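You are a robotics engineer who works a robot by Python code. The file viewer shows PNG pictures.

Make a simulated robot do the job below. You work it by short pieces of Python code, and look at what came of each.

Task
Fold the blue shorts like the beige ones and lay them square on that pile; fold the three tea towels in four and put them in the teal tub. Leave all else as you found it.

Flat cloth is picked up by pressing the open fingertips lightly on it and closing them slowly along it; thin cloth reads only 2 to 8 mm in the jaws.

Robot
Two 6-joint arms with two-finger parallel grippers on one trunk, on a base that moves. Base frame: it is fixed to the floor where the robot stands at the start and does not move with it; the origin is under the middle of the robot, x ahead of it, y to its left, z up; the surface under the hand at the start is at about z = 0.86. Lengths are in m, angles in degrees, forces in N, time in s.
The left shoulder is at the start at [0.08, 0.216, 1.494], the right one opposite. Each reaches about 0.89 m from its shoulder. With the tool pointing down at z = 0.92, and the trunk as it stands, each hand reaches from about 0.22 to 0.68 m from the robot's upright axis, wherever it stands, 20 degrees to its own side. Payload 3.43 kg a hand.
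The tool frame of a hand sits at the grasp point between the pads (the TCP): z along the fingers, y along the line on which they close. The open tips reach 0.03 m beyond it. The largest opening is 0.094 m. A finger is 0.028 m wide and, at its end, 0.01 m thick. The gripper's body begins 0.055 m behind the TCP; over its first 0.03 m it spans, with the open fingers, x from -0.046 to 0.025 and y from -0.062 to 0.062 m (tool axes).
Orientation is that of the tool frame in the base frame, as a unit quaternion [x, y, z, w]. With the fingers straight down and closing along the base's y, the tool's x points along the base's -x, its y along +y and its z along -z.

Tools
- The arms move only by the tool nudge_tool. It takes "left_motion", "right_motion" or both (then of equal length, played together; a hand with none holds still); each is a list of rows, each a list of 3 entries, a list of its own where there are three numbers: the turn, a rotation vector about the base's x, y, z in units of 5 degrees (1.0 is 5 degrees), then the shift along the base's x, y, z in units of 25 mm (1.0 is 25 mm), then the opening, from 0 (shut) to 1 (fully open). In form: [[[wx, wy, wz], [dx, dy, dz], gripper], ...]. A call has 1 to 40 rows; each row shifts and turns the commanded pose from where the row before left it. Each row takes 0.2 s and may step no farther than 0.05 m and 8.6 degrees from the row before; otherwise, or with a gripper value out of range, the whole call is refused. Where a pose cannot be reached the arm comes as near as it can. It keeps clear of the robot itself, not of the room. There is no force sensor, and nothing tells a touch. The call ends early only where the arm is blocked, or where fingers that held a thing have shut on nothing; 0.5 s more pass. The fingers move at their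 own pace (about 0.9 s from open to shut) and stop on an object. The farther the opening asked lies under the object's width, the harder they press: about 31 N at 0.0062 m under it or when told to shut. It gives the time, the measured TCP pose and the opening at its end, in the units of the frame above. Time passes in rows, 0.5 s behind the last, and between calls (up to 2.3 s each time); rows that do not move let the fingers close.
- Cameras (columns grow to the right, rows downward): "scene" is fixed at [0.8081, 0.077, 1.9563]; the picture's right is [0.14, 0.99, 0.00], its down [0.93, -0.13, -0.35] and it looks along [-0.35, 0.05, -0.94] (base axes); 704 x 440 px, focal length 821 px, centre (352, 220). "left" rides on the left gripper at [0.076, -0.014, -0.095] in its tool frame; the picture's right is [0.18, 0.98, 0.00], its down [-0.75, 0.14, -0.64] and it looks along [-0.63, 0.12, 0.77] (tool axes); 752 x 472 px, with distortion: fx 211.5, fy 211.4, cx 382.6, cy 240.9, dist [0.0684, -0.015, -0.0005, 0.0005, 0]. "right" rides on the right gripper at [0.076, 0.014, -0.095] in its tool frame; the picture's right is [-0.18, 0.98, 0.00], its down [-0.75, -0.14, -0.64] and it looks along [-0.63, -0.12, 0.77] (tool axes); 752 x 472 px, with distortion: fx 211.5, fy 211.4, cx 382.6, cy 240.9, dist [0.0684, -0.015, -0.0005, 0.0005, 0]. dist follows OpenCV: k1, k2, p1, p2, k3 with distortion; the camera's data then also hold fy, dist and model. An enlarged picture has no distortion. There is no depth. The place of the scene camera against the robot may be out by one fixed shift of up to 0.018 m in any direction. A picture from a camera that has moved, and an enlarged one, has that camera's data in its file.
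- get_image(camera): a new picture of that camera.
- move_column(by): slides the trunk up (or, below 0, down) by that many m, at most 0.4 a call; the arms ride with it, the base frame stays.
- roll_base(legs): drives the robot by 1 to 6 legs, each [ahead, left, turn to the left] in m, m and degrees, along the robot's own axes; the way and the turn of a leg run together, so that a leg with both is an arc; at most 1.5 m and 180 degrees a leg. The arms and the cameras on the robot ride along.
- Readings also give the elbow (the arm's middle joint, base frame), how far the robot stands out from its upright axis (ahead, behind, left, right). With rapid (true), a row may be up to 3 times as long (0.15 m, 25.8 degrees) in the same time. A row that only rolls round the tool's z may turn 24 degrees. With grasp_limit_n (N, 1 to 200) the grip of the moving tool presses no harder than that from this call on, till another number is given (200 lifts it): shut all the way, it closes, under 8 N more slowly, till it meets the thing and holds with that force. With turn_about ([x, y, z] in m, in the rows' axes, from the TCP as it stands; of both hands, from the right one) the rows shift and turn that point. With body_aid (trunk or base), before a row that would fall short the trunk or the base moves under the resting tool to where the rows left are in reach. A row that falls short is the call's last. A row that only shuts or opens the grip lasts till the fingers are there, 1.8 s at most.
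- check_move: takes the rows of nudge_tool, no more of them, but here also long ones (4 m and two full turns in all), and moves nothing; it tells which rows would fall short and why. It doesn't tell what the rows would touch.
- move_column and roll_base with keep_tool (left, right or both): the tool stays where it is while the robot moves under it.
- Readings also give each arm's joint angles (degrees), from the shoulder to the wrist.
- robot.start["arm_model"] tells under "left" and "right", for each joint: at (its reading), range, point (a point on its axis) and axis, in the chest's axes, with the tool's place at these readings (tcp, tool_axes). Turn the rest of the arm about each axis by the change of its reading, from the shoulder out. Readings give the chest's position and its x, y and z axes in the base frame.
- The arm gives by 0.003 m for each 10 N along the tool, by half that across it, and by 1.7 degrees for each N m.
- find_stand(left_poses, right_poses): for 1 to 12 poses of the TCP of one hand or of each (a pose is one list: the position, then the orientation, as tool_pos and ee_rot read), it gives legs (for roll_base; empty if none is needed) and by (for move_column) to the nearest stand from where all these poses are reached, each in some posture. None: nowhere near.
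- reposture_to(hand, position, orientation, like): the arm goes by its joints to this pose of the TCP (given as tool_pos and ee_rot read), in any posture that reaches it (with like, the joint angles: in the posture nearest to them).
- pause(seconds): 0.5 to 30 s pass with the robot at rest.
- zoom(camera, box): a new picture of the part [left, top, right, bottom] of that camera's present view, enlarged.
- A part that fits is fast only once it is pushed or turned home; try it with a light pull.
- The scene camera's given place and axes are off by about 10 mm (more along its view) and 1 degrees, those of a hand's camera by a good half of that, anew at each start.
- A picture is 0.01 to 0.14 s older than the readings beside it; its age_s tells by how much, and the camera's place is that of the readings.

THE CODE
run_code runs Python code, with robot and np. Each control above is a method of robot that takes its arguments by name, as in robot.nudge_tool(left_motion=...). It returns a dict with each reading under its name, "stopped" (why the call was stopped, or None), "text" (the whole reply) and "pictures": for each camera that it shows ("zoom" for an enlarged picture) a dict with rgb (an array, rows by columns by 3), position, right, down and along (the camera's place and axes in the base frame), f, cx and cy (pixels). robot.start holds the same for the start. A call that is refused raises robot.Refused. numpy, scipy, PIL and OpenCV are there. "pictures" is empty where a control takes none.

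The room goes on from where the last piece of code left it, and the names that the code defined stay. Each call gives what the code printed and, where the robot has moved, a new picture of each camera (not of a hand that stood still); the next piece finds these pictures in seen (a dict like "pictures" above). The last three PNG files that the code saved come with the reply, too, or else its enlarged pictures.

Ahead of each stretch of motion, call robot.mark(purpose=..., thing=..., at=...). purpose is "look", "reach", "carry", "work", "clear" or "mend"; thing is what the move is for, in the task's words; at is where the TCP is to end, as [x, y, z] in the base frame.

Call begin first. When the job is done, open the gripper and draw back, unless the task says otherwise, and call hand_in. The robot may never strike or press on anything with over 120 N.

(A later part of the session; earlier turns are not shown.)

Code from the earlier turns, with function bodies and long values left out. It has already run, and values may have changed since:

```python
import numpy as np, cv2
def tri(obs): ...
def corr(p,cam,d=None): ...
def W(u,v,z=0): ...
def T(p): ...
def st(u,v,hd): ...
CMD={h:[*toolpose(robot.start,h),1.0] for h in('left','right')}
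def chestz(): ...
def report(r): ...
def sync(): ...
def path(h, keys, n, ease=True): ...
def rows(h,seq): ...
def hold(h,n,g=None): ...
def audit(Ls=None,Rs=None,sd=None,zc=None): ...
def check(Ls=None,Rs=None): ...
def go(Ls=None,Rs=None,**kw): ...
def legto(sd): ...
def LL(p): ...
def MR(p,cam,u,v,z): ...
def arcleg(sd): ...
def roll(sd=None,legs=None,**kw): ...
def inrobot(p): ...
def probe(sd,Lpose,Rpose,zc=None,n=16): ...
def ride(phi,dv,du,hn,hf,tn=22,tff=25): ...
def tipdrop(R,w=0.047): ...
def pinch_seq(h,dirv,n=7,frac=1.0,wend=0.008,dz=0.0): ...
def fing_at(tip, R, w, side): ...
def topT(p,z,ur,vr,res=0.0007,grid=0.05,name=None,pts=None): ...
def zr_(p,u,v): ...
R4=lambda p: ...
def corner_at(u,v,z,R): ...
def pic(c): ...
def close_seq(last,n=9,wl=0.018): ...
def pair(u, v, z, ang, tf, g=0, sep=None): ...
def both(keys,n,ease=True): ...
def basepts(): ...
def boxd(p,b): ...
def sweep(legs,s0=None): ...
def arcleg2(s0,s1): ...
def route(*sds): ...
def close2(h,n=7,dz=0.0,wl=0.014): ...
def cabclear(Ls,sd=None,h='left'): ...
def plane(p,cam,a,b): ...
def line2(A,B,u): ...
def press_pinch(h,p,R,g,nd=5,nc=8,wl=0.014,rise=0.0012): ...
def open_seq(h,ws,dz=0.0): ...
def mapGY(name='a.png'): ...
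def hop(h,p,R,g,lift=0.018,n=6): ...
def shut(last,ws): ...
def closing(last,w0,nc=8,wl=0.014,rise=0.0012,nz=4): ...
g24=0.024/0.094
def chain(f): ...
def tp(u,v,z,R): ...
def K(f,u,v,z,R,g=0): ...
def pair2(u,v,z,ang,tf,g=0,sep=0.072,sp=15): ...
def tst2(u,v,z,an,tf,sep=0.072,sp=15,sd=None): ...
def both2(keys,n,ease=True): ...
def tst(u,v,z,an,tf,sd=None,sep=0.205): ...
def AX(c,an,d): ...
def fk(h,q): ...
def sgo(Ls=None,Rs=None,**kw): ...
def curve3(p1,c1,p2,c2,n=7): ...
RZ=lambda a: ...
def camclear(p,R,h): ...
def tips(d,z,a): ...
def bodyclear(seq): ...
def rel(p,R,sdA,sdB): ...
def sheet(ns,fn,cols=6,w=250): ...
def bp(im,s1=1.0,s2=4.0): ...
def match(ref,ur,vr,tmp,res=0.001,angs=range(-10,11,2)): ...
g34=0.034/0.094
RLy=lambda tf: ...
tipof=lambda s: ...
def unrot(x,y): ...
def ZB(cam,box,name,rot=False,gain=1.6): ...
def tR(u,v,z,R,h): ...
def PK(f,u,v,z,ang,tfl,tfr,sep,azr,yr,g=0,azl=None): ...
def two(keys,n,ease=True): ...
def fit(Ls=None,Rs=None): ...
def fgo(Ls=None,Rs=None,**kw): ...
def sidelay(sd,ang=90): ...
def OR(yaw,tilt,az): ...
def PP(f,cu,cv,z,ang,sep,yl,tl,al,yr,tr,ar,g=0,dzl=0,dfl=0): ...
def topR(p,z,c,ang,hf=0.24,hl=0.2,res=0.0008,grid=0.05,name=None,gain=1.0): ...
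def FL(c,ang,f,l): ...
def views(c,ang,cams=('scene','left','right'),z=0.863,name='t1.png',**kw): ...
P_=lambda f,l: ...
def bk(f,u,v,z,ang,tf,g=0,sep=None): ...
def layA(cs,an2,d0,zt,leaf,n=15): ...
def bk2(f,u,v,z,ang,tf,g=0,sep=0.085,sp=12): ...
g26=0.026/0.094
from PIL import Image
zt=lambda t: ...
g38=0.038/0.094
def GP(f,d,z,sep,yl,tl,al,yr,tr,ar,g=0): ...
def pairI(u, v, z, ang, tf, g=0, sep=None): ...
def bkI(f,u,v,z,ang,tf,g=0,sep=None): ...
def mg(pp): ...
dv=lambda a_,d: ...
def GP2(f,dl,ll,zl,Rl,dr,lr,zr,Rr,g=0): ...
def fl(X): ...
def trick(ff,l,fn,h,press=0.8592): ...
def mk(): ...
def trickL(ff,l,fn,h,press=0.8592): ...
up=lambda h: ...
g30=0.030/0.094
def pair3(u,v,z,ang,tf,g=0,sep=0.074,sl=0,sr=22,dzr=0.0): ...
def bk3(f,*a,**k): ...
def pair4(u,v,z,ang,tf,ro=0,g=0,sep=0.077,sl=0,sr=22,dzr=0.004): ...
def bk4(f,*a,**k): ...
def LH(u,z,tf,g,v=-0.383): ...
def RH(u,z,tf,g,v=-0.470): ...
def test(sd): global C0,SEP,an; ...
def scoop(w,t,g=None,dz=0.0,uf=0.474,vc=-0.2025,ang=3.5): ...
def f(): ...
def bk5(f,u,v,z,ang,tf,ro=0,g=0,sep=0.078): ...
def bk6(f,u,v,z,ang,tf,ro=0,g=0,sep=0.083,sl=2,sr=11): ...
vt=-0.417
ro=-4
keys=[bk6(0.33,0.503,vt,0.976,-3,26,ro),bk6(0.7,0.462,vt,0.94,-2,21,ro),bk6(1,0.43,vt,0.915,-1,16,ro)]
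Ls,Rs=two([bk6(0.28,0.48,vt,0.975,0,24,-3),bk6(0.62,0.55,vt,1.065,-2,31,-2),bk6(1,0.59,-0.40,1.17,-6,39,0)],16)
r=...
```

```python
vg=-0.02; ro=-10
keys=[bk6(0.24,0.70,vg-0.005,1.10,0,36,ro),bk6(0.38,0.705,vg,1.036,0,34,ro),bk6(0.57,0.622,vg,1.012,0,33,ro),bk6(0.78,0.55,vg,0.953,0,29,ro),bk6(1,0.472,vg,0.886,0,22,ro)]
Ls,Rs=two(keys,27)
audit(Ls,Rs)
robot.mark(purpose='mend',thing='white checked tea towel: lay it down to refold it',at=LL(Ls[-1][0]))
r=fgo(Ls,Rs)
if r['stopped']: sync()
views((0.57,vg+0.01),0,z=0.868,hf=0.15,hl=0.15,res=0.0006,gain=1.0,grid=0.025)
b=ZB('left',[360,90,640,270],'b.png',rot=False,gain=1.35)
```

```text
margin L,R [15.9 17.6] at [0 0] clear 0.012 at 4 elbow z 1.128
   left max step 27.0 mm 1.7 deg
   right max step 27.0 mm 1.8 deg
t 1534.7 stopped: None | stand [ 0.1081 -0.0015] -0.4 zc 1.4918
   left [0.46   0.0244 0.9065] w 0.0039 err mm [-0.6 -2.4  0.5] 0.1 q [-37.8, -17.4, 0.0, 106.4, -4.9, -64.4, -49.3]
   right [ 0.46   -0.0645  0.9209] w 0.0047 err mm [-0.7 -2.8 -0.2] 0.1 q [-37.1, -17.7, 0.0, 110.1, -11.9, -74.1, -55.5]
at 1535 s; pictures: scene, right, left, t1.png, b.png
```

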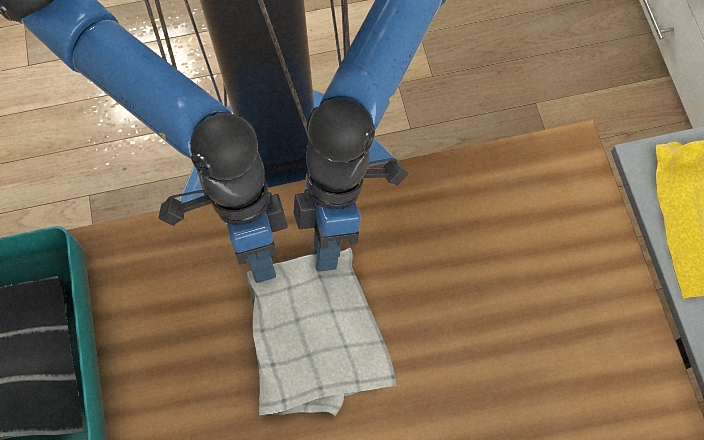

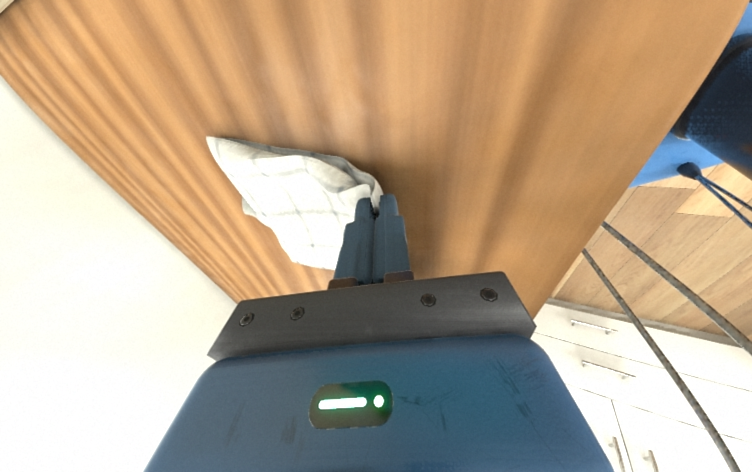

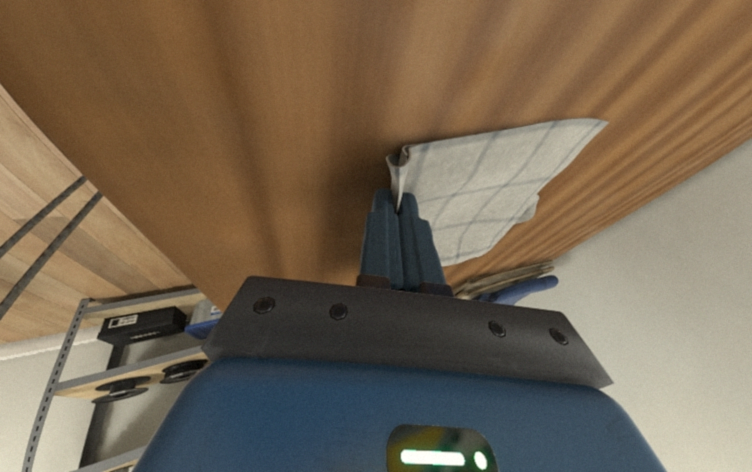

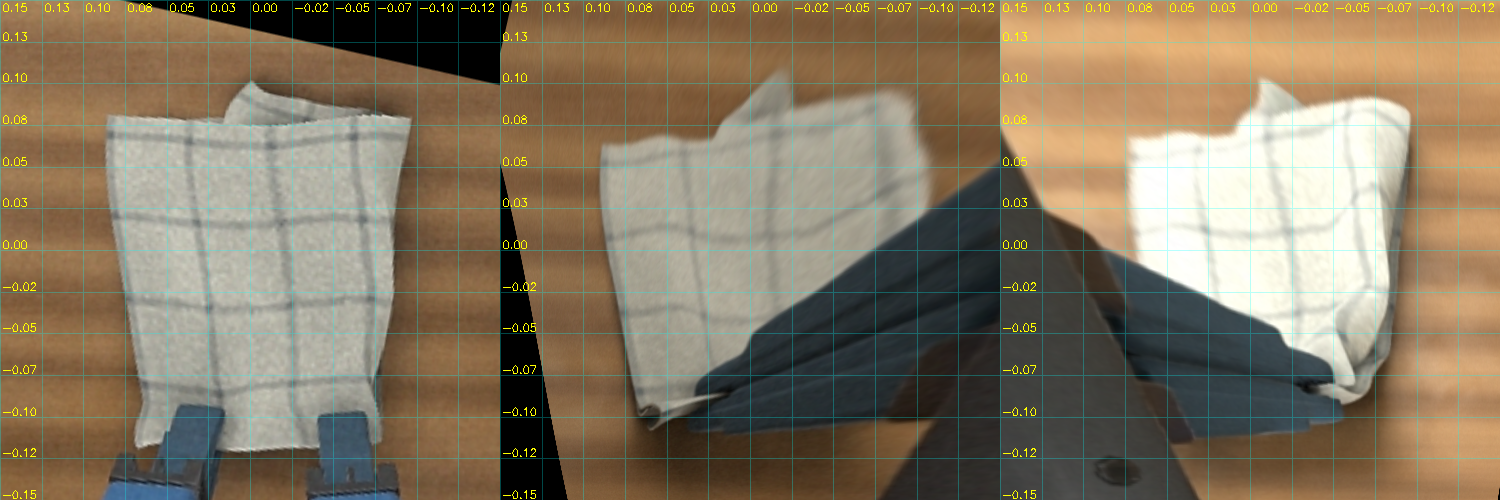

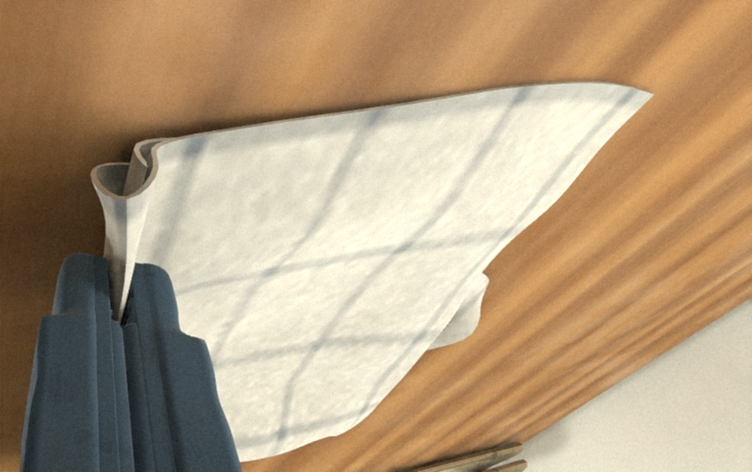

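```python
for h in CMD: CMD[h]=[CMD[h][0]+np.array([-0.0004,-0.0024,0]),CMD[h][1],CMD[h][2]]
vg=-0.0225
pL,RL,_=CMD['left']; pR,RR,_=CMD['right']
Ls=[(pL,RL,x) for x in(0.16,g26,g26)]; Rs=[(pR,RR,x) for x in(0.16,g24,g24)]
g42=0.042/0.094; RB=OR(138,2.5,-132); cB=FL((0.651,0.076),-132,0.016,0)
def f():
    CMD['left']=list(Ls[-1]); CMD['right']=list(Rs[-1])
    k1=bk6(0.2,0.452,vg,0.912,0,15,-8,g26,sep=0.095); k2=bk2(0.38,0.46,vg+0.01,0.955,0,8,g34,0.135,8)
    l=path('left',[k1[0],k2[0],K(0.7,0.53,0.18,0.955,OR(-65,4,0),g38),K(1,0.60,0.235,0.93,OR(-47,0,0),g38)],20)
    r_=path('right',[k1[1],k2[1],K(0.76,0.585,0.02,0.95,OR(120,4,20),g42),K(1,*cB,0.895,RB,g42)],20)
    return l,r_
a_,b_=chain(f); Ls+=a_; Rs+=b_
audit(Ls,Rs)
robot.mark(purpose='mend',thing='white checked tea towel: let go, then its top corner',at=LL(Rs[-1][0]))
r=fgo(Ls,Rs)
a=ZB('right',[270,100,490,270],'a.png',rot=True,gain=0.9)
pr=corr(pic('right'),'right')
topR(pr,0.8615,(0.64,0.06),0,hf=0.08,hl=0.08,res=0.00025,grid=0.01,gain=0.85,name='t1.png')
```

```text
margin L,R [10.7 15.2] at [17 14] clear 0.012 at 0 elbow z 1.128
   left max step 31.9 mm 6.7 deg
   right max step 33.9 mm 6.4 deg
t 1540.3 stopped: None | stand [ 0.1081 -0.0015] -0.4 zc 1.4918
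   left [0.6003 0.235  0.9594] w 0.0369 err mm [ 0.3  0.1 -0.6] 0.2 q [2.9, 8.5, 0.0, 92.8, -0.2, -101.2, -49.9]
   right [0.6409 0.0653 0.9243] w 0.0408 err mm [-0.3  0.2 -0.7] 0.1 q [-32.5, 33.4, 0.0, 48.8, -0.8, -84.5, -105.4]
at 1540 s; pictures: scene, right, left, a.png, t1.png
```

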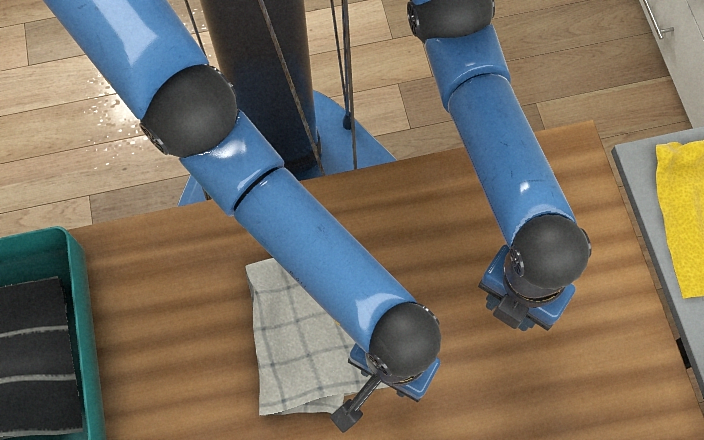

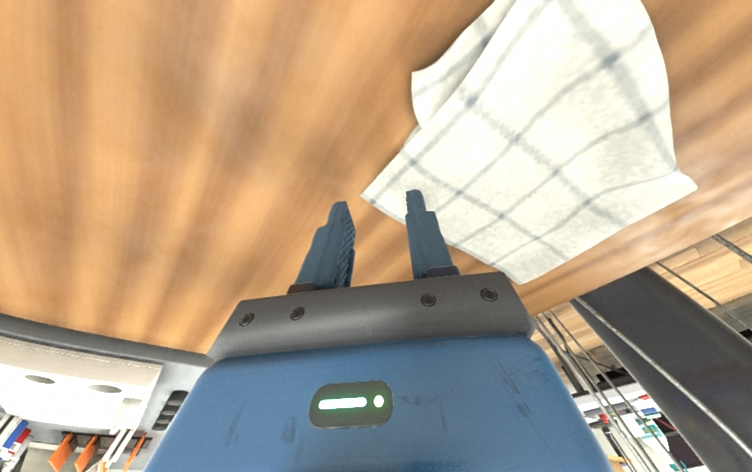

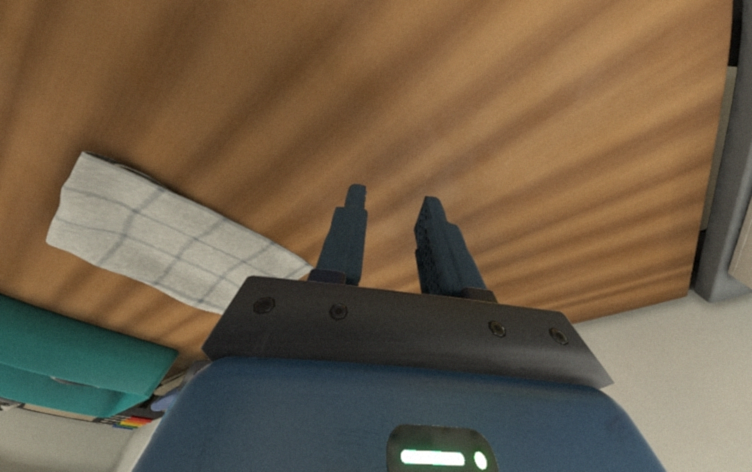

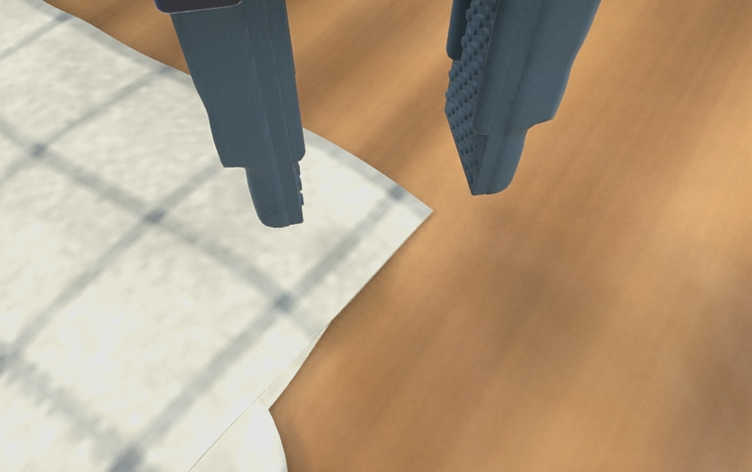

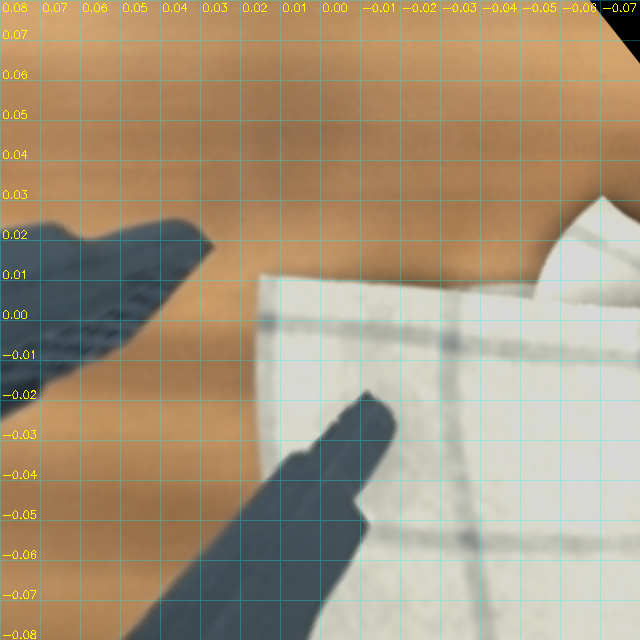

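```python
cB=FL((0.6515,0.0753),-135,0.0165,0)
Rs=path('right',[K(0.6,*cB,0.873,RB,g42),K(1,*cB,0.8607,RB,g42)],5)
Rs+=closing(Rs[-1],0.042,nc=8,wl=0.012,rise=0.0,nz=4)
def f():
    CMD['right']=list(Rs[-1]); return path('right',[K(1,cB[0]-0.012,cB[1]-0.006,0.905,RB)],5)
Rs+=chain(f); audit(None,Rs)
robot.mark(purpose='mend',thing='white checked tea towel: its top corner',at=LL(tp(*cB,0.86,RB)))
r=fgo(None,Rs)
if r['stopped']: sync()
a=ZB('right',[290,100,490,250],'a.png',rot=True,gain=0.9)
b=ZB('left',[130,150,390,310],'b.png',rot=True,gain=1.3)
```

```text
margin L,R [13.8  8.3] at [0 4] clear 0.067 at 4 elbow z 1.14
   right max step 11.5 mm 0.0 deg
t 1551.6 stopped: None | stand [ 0.1081 -0.0015] -0.4 zc 1.4918
   left [0.6003 0.2348 0.9604] w 0.0369 err mm [ 0.3 -0.1  0.4] 0.2 q [2.9, 8.6, 0.0, 92.7, -0.2, -101.3, -49.9]
   right [0.6281 0.0581 0.9347] w 0.0021 err mm [-0.6 -0.6 -0.3] 0.4 q [-32.5, 29.7, 0.0, 56.8, -0.5, -89.2, -105.3]
at 1552 s; pictures: scene, right, a.png, b.png
```

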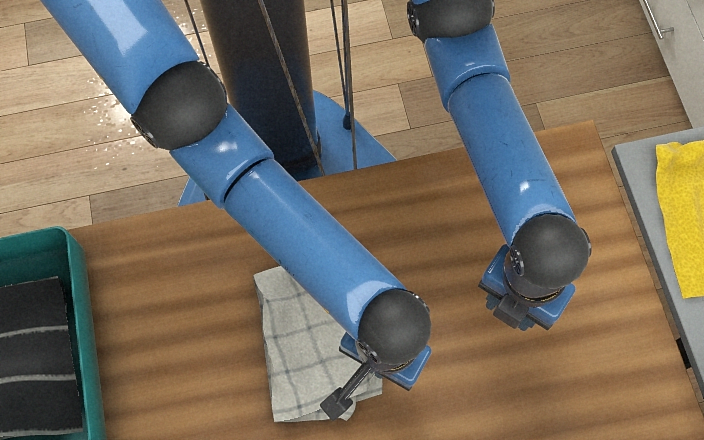

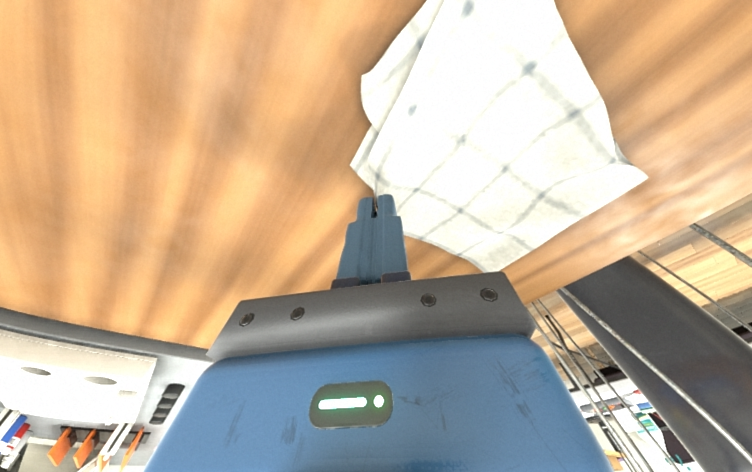

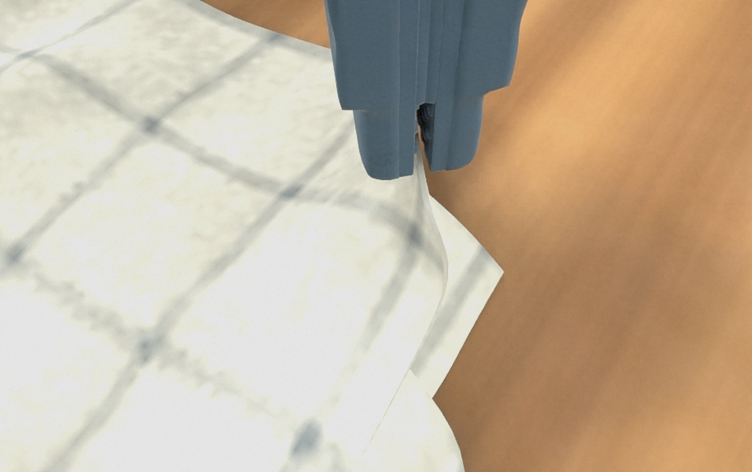

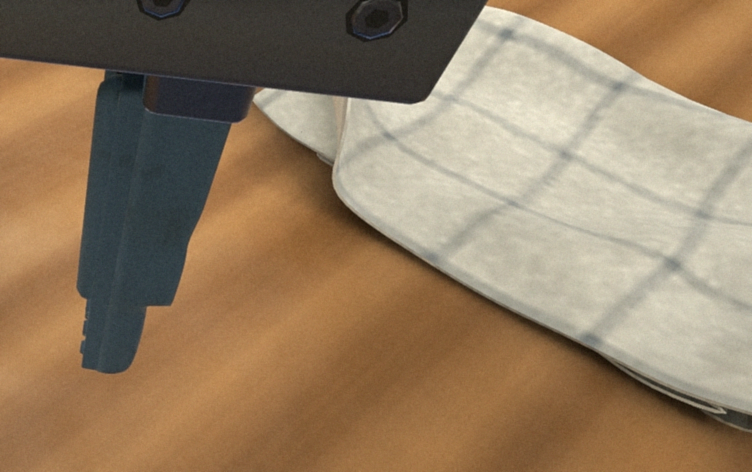

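```python
Rs=path('right',[K(0.45,0.585,0.005,0.975,OR(130,4,0)),K(1,0.51,-0.055,1.012,OR(120,13,10))],13)
Ls=path('left',[K(0.35,0.603,0.228,0.928,OR(-47,0,0),g38),K(1,0.632,0.10,0.91,OR(-45,0,0),g38)],13)
audit(Ls,Rs)
robot.mark(purpose='mend',thing='white checked tea towel: open it and reach its bottom corner',at=LL(Ls[-1][0]))
r=fgo(Ls,Rs)
if r['stopped']: sync()
b=ZB('left',[180,90,420,270],'b.png',rot=True,gain=1.3)
a=ZB('right',[230,70,450,240],'a.png',rot=False,gain=0.95)
views((0.60,0.02),0,z=0.863,hf=0.12,hl=0.11,res=0.0004,gain=1.0,grid=0.025)
```

```text
margin L,R [13.8  8.5] at [0 9] clear 0.069 at 0 elbow z 1.128
   left max step 21.5 mm 0.3 deg
   right max step 19.2 mm 2.3 deg
t 1554.8 stopped: None | stand [ 0.1081 -0.0015] -0.4 zc 1.4918
   left [0.6321 0.0996 0.94  ] w 0.0369 err mm [ 0.2 -0.4 -0. ] 0.4 q [-14.6, 16.3, 0.0, 78.7, -0.2, -95.3, -30.5]
   right [ 0.5031 -0.0559  1.0415] w 0.0021 err mm [-0.3  0.3  0.3] 0.1 q [-29.9, -4.4, 0.0, 121.8, -4.5, -105.1, -91.7]
at 1555 s; pictures: scene, right, left, b.png, a.png, t1.png
```

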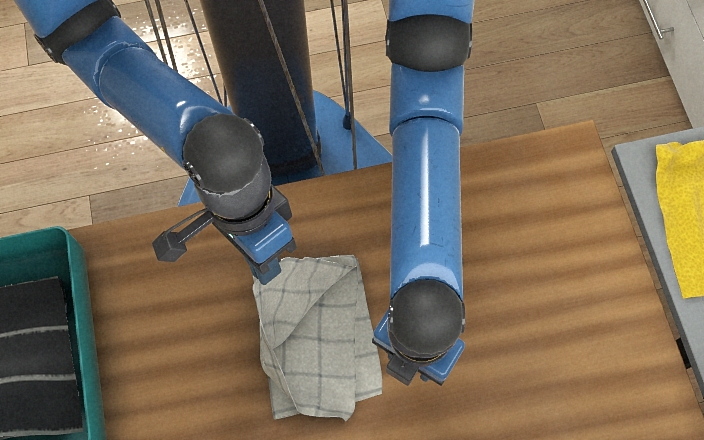

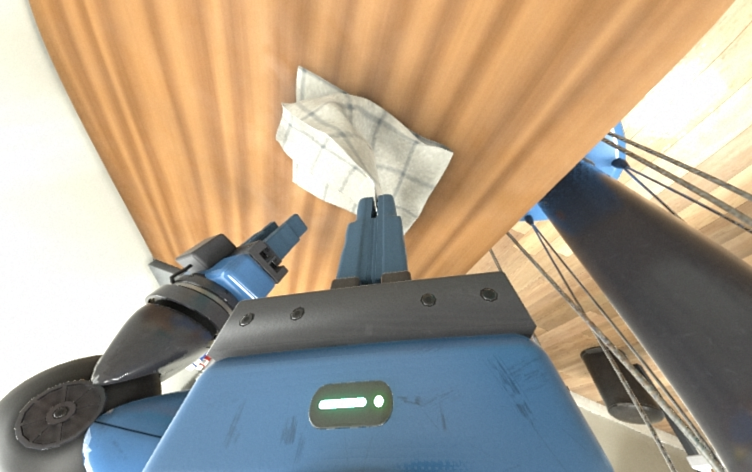

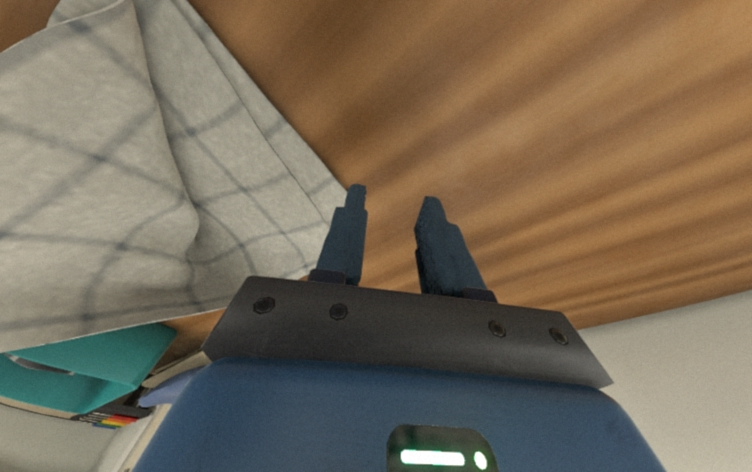

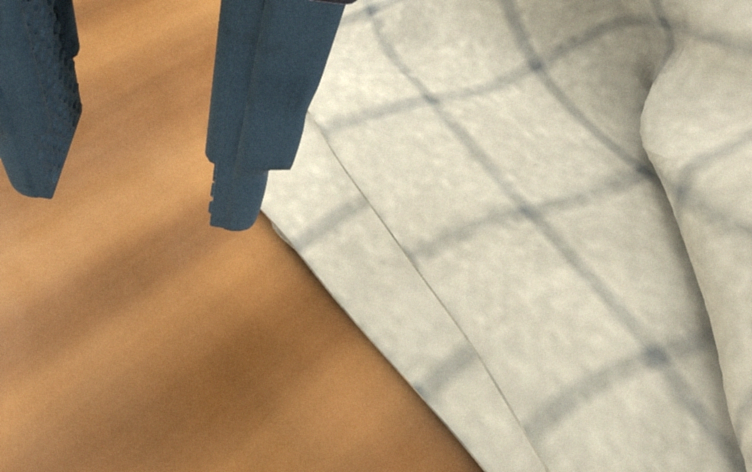

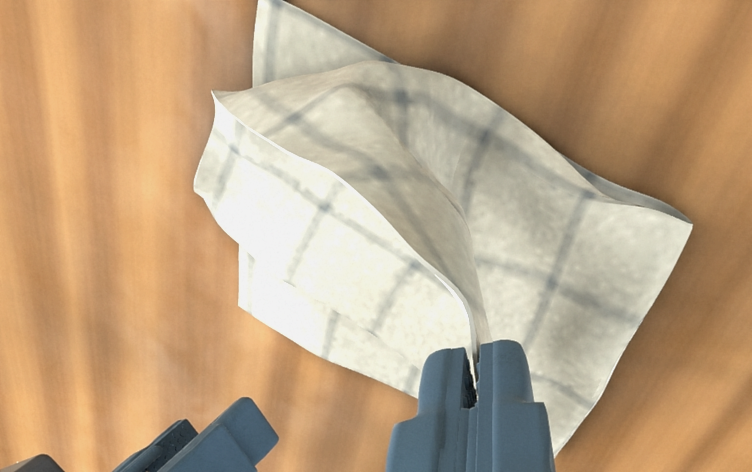

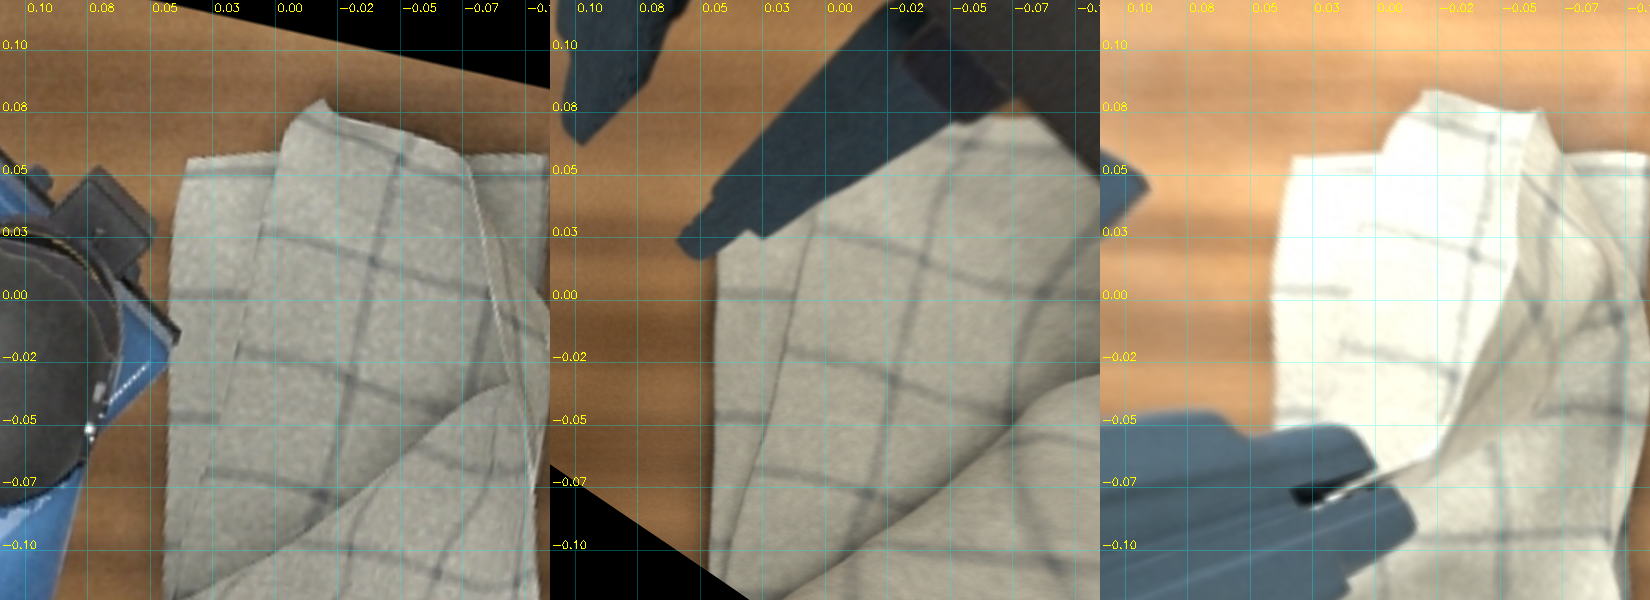

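```python
ps=ZB('scene',[310,380,400,436],'c.png',False,1.15)
a=ZB('right',[260,85,340,200],'a.png',rot=False,gain=0.8)
ps2=ZB('scene',[235,240,435,436],'b.png',True,1.15)
```

```text
at 1555 s; pictures: c.png, a.png, b.png
```

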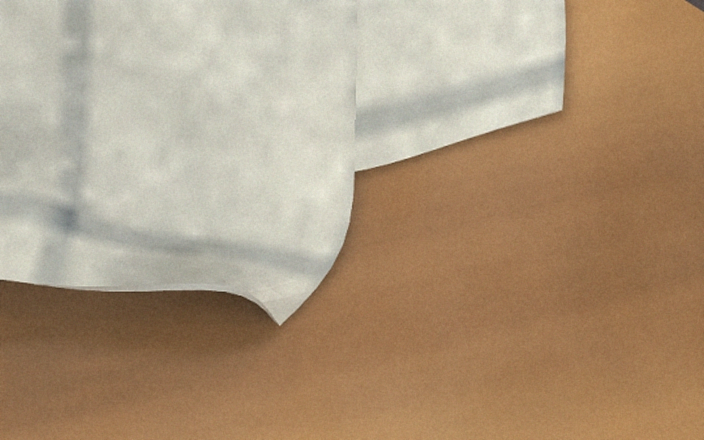

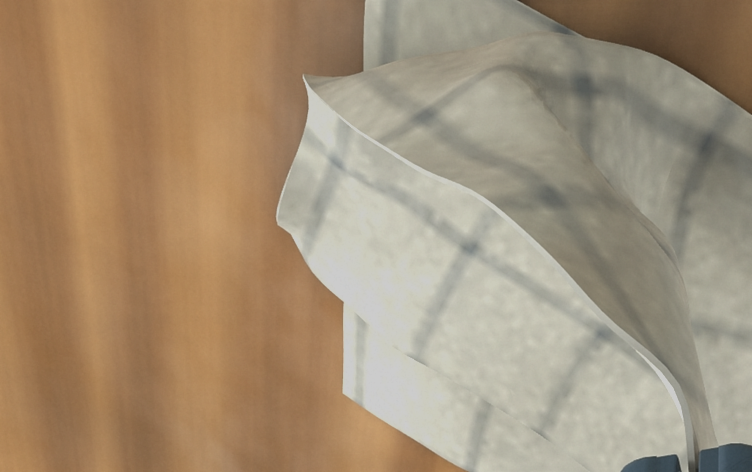

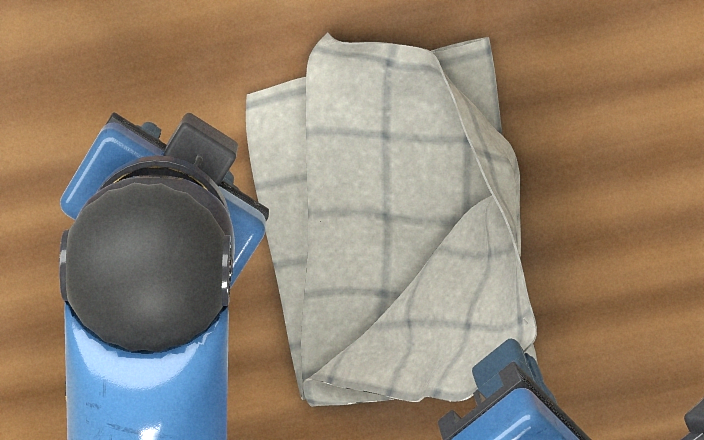

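```python
for nm,obs in [('C tip',[(ps,280,325),(a,278,222)]),('cross',[(ps,67,217),(a,338,160)]),('stripe end at hem',[(ps,325,268),(a,308,257)]),('D',[(ps,562,110),(a,344,393)]),('edge stripe',[(ps,48,285),(a,306,128)])]:
    X,e=tri(obs); print(nm,np.round(T(X),4),np.round(e,4))
```

```text
C tip [0.6822 0.0009 0.8638] [0.0008 0.0008]
cross [ 0.6584 -0.0299  0.8717] [0.0009 0.0009]
stripe end at hem [0.6741 0.0104 0.859 ] [0.0006 0.0006]
D [0.6573 0.0552 0.8593] [0.0004 0.0004]
edge stripe [ 0.6686 -0.0352  0.8726] [0.0008 0.0008]
at 1555 s; pictures: none, as the robot has not moved
```

```python
Rs=path('right',[K(0.55,0.515,-0.095,0.955,OR(118,8,10)),K(1,0.52,-0.112,0.898,OR(115,4,10))],8)
Rs+=[(Rs[-1][0],Rs[-1][1],x) for x in(0.15,g26)]
RC=OR(110,4,-160); cC=(0.673,0.0)
def f():
    CMD['right']=list(Rs[-1])
    return path('right',[K(0.3,0.522,-0.113,0.945,OR(114,3,10),g30),K(0.78,0.645,-0.025,0.94,OR(111,0,0),g30),K(1,*cC,0.898,RC,g30)],14)
Rs+=chain(f)
Ls=[tuple(CMD['left'])]*8+path('left',[K(1,0.615,0.20,0.925,OR(-45,0,0),g38)],10); Ls+=[Ls[-1]]*(len(Rs)-len(Ls))
audit(Ls,Rs)
robot.mark(purpose='mend',thing='white checked tea towel: change to its inner corner',at=LL(Rs[-1][0]))
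r=fgo(Ls,Rs)
if r['stopped']: sync()
a=ZB('right',[290,100,490,270],'a.png',rot=True,gain=0.9)
pr=corr(pic('right'),'right')
Image.fromarray(np.hstack([topR(pr,z,(0.66,0.0),0,hf=0.07,hl=0.07,res=0.00025,grid=0.01,gain=0.85) for z in(0.862,0.872)])).save('t1.png')
```

```text
margin L,R [15.4 10.7] at [17  0] clear 0.082 at 0 elbow z 1.128
   left max step 12.7 mm 0.0 deg
   right max step 37.1 mm 1.6 deg
t 1560.2 stopped: None | stand [ 0.1081 -0.0015] -0.4 zc 1.4918
   left [0.6157 0.1995 0.955 ] w 0.0369 err mm [ 0.8 -0.5 -0. ] 0.4 q [-2.0, 11.1, 0.0, 88.6, -0.3, -100.0, -43.1]
   right [0.6749 0.001  0.9273] w 0.0302 err mm [-0.1  0.3 -0.6] 0.4 q [-24.1, 34.7, 0.0, 46.9, 0.5, -85.7, -85.7]
at 1560 s; pictures: scene, right, left, a.png, t1.png
```

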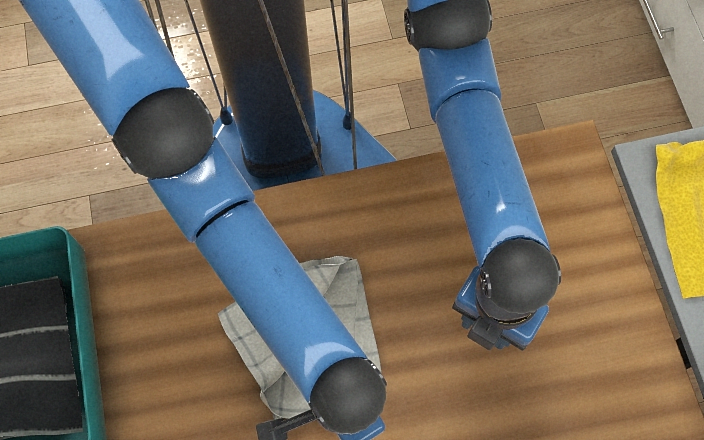

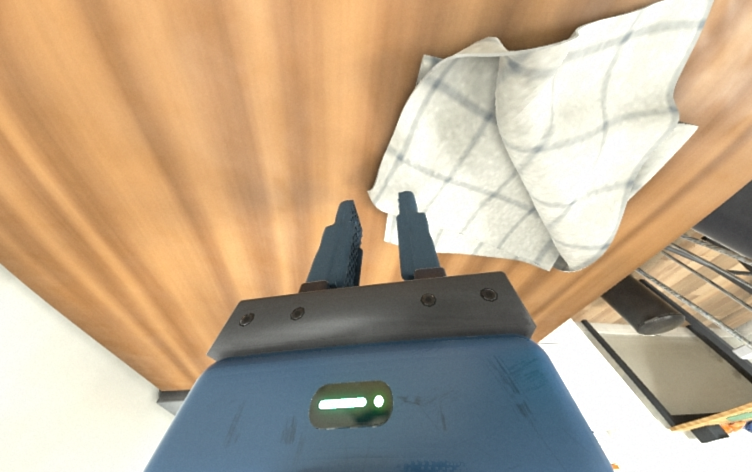

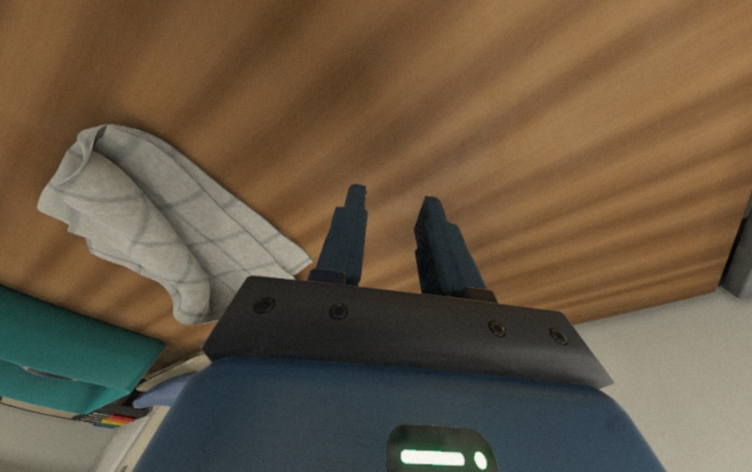

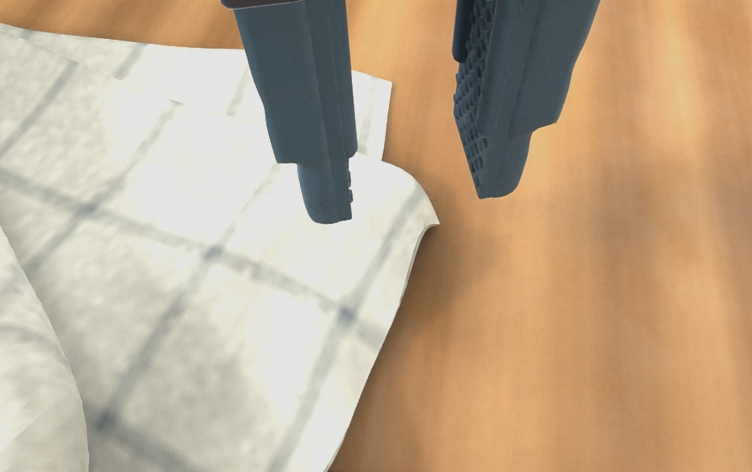

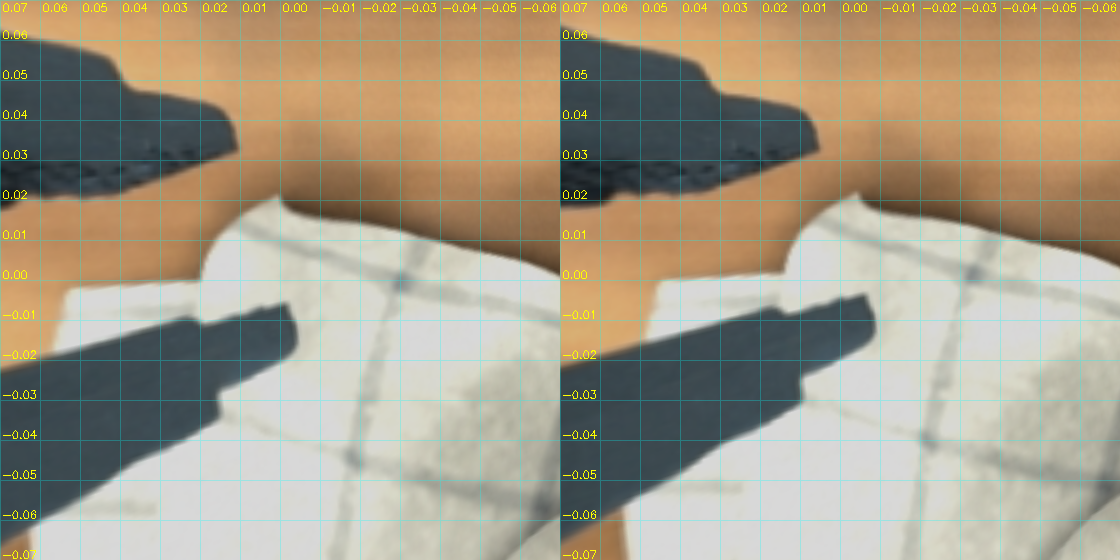

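```python
RC=OR(108,5,-162); cC=(0.6735,0.002)
Rs=path('right',[K(0.6,*cC,0.876,RC,g30),K(1,*cC,0.8618,RC,g30)],5)
Rs+=closing(Rs[-1],0.030,nc=5,wl=0.012,rise=-0.0007,nz=4)
def f():
    CMD['right']=list(Rs[-1]); return path('right',[K(1,cC[0]-0.014,cC[1]-0.004,0.905,RC)],5)
Rs+=chain(f); audit(None,Rs)
robot.mark(purpose='mend',thing='white checked tea towel: its inner corner',at=LL(tp(*cC,0.861,RC)))
r=fgo(None,Rs)
if r['stopped']: sync()
a=ZB('right',[300,110,480,250],'a.png',rot=True,gain=0.9)
b=ZB('left',[170,180,370,320],'b.png',rot=True,gain=1.3)
```

```text
margin L,R [15.4 -3.9] at [ 0 14] clear 0.1 at 19 elbow z 1.144
   right max step 11.5 mm 1.0 deg
t 1570.5 stopped: None | stand [ 0.1081 -0.0015] -0.4 zc 1.4918
   left [0.6154 0.1993 0.9553] w 0.0369 err mm [ 0.5 -0.7  0.3] 0.4 q [-2.0, 11.2, 0.0, 88.6, -0.3, -100.0, -43.1]
   right [ 0.6621 -0.0016  0.9342] w 0.0026 err mm [ 0.2 -0.4 -0.7] 0.2 q [-24.4, 32.1, 0.0, 52.6, 0.7, -89.8, -83.8]
at 1570 s; pictures: scene, right, a.png, b.png
```

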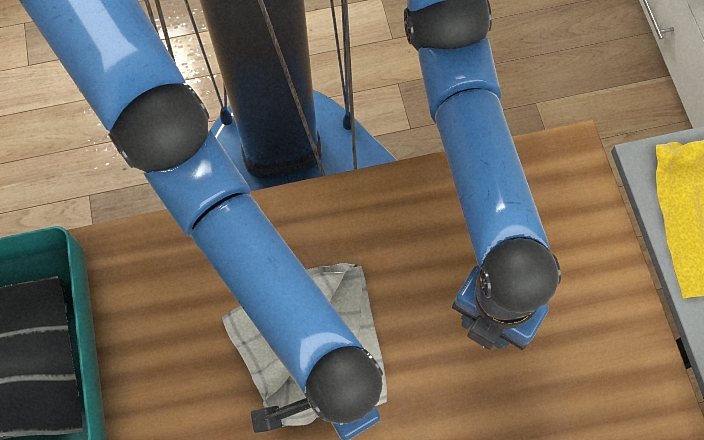

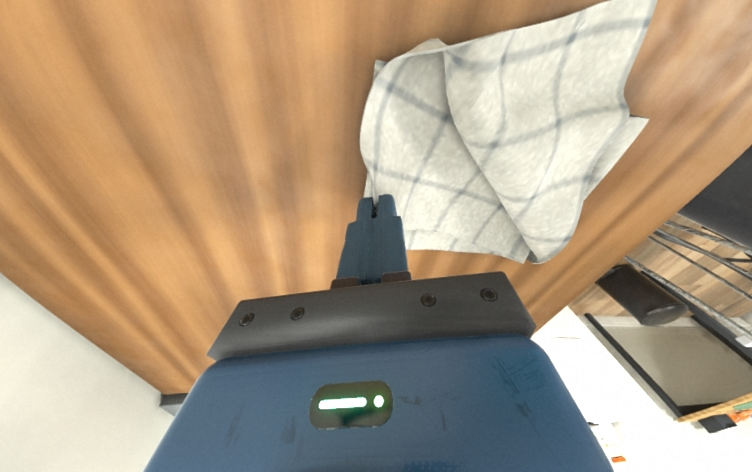

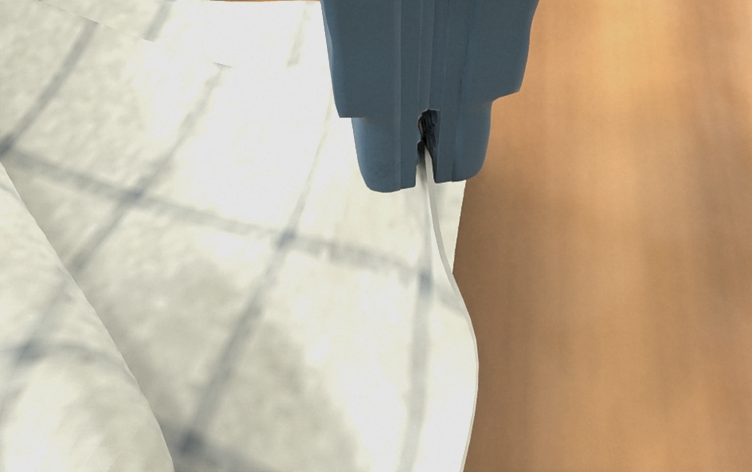

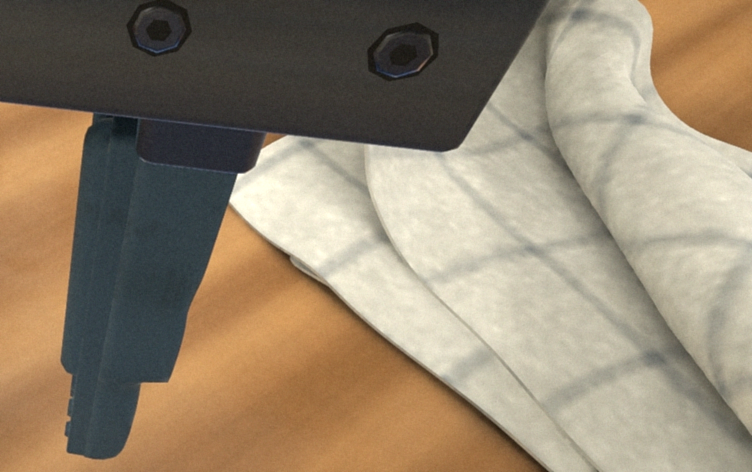

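```python
Rs=path('right',[K(0.45,0.60,-0.025,0.975,OR(113,4,0)),K(1,0.515,-0.06,1.012,OR(117,13,10))],13)
RA=OR(-45,2.5,-135)
Ls=path('left',[K(0.35,0.617,0.192,0.924,OR(-45,0,0),g38),K(1,0.655,0.053,0.895,RA,g42)],13)
audit(Ls,Rs)
robot.mark(purpose='mend',thing='white checked tea towel: open it and reach its second corner',at=LL(Ls[-1][0]))
r=fgo(Ls,Rs)
if r['stopped']: sync()
b=ZB('left',[270,100,490,260],'b.png',rot=True,gain=1.3)
pl=corr(pic('left'),'left')
topR(pl,0.8615,(0.645,0.04),0,hf=0.09,hl=0.09,res=0.00025,grid=0.01,gain=1.3,name='t1.png')
```

```text
margin L,R [15.4  9. ] at [0 9] clear 0.055 at 12 elbow z 1.128
   left max step 23.7 mm 0.4 deg
   right max step 18.9 mm 2.0 deg
t 1573.7 stopped: None | stand [ 0.1081 -0.0015] -0.4 zc 1.4918
   left [0.6568 0.0543 0.9256] w 0.0429 err mm [0.9 0.4 0.6] 0.2 q [-18.0, 23.9, 0.0, 64.8, 2.2, -89.9, -27.0]
   right [ 0.509  -0.061   1.0415] w 0.0023 err mm [0.6 0.3 0.3] 0.5 q [-28.5, -3.8, 0.0, 121.3, -4.1, -105.4, -89.8]
at 1574 s; pictures: scene, right, left, b.png, t1.png
```

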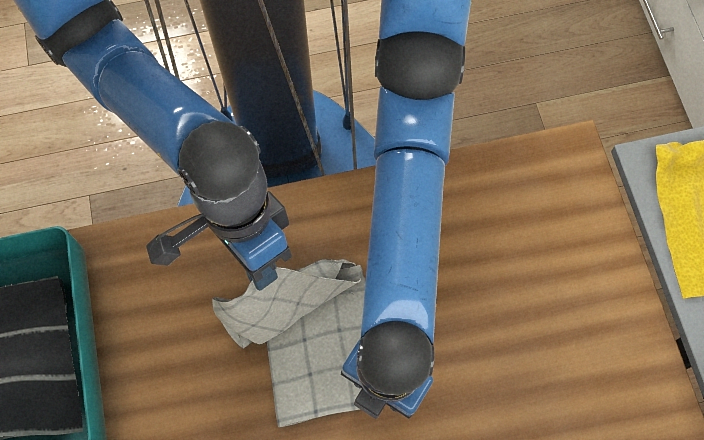

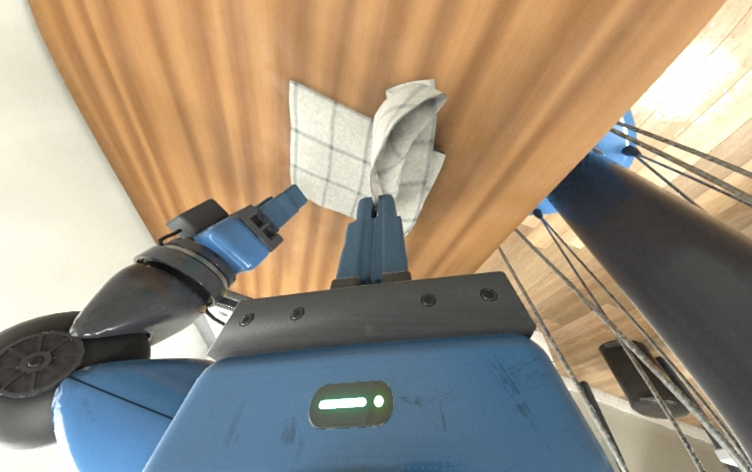

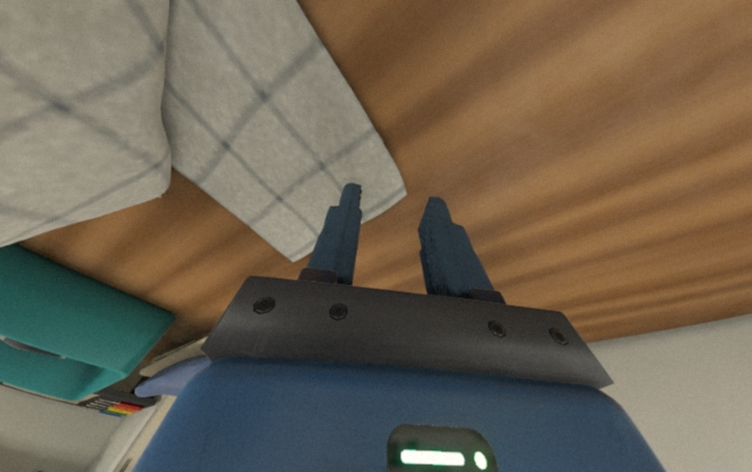

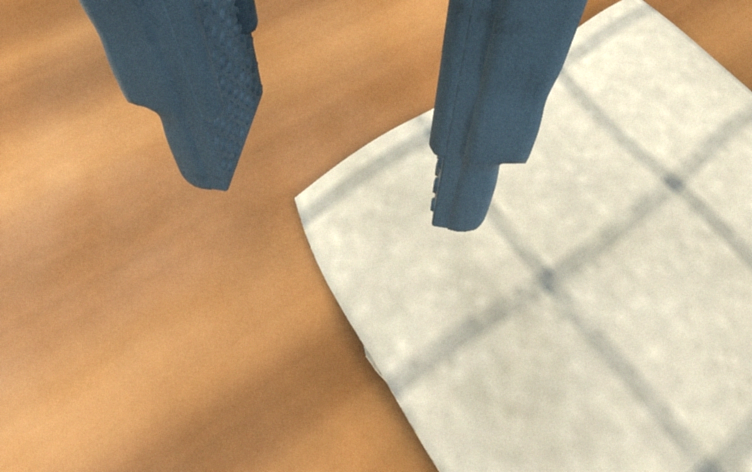

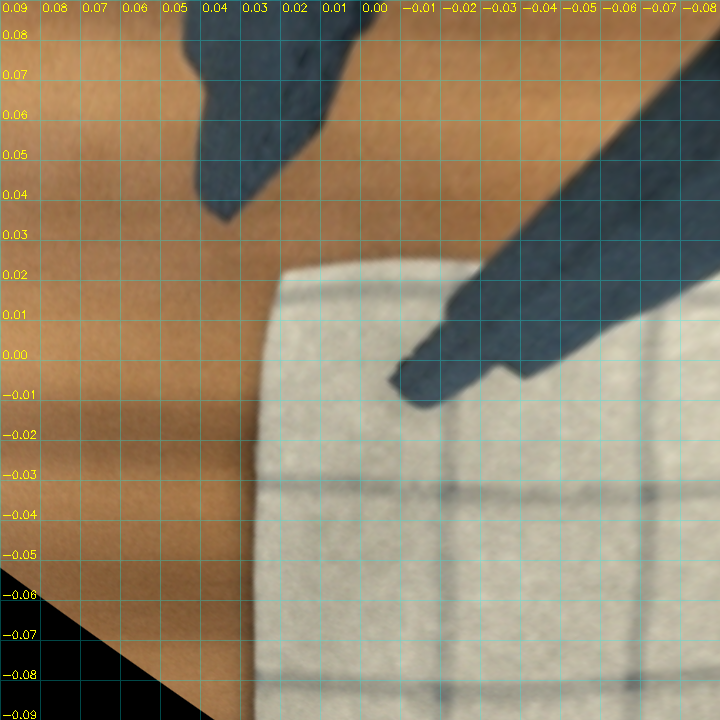

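```python
RA=OR(-47,3.5,-137); cA=FL((0.6668,0.0595),-137,0.0135,0.0)
Ls=path('left',[K(0.6,*cA,0.874,RA,g34),K(1,*cA,0.8610,RA,g34)],5)
Ls+=closing(Ls[-1],0.034,nc=7,wl=0.012,rise=-0.0003,nz=4)
def f():
    CMD['left']=list(Ls[-1]); return path('left',[K(1,cA[0]-0.012,cA[1]-0.003,0.90,RA)],5)
Ls+=chain(f); audit(Ls,None)
robot.mark(purpose='mend',thing='white checked tea towel: its second inner corner',at=LL(tp(*cA,0.86,RA)))
r=fgo(Ls,None)
if r['stopped']: sync()
b=ZB('left',[310,110,490,250],'b.png',rot=True,gain=1.3)
a=ZB('right',[255,130,365,230],'a.png',rot=False,gain=0.85)
```

```text
margin L,R [23.4 10.1] at [21  0] clear 0.051 at 21 elbow z 1.128
   left max step 10.2 mm 1.0 deg
t 1585.5 stopped: None | stand [ 0.1081 -0.0015] -0.4 zc 1.4918
   left [0.6466 0.0486 0.931 ] w 0.0008 err mm [0.4 0.1 1.1] 0.1 q [-18.5, 22.5, 0.0, 67.8, 3.1, -91.9, -28.3]
   right [ 0.5085 -0.0612  1.0414] w 0.0023 err mm [ 0.1 -0.   0.2] 0.5 q [-28.5, -3.8, 0.0, 121.3, -4.1, -105.5, -89.8]
at 1586 s; pictures: scene, left, b.png, a.png
```

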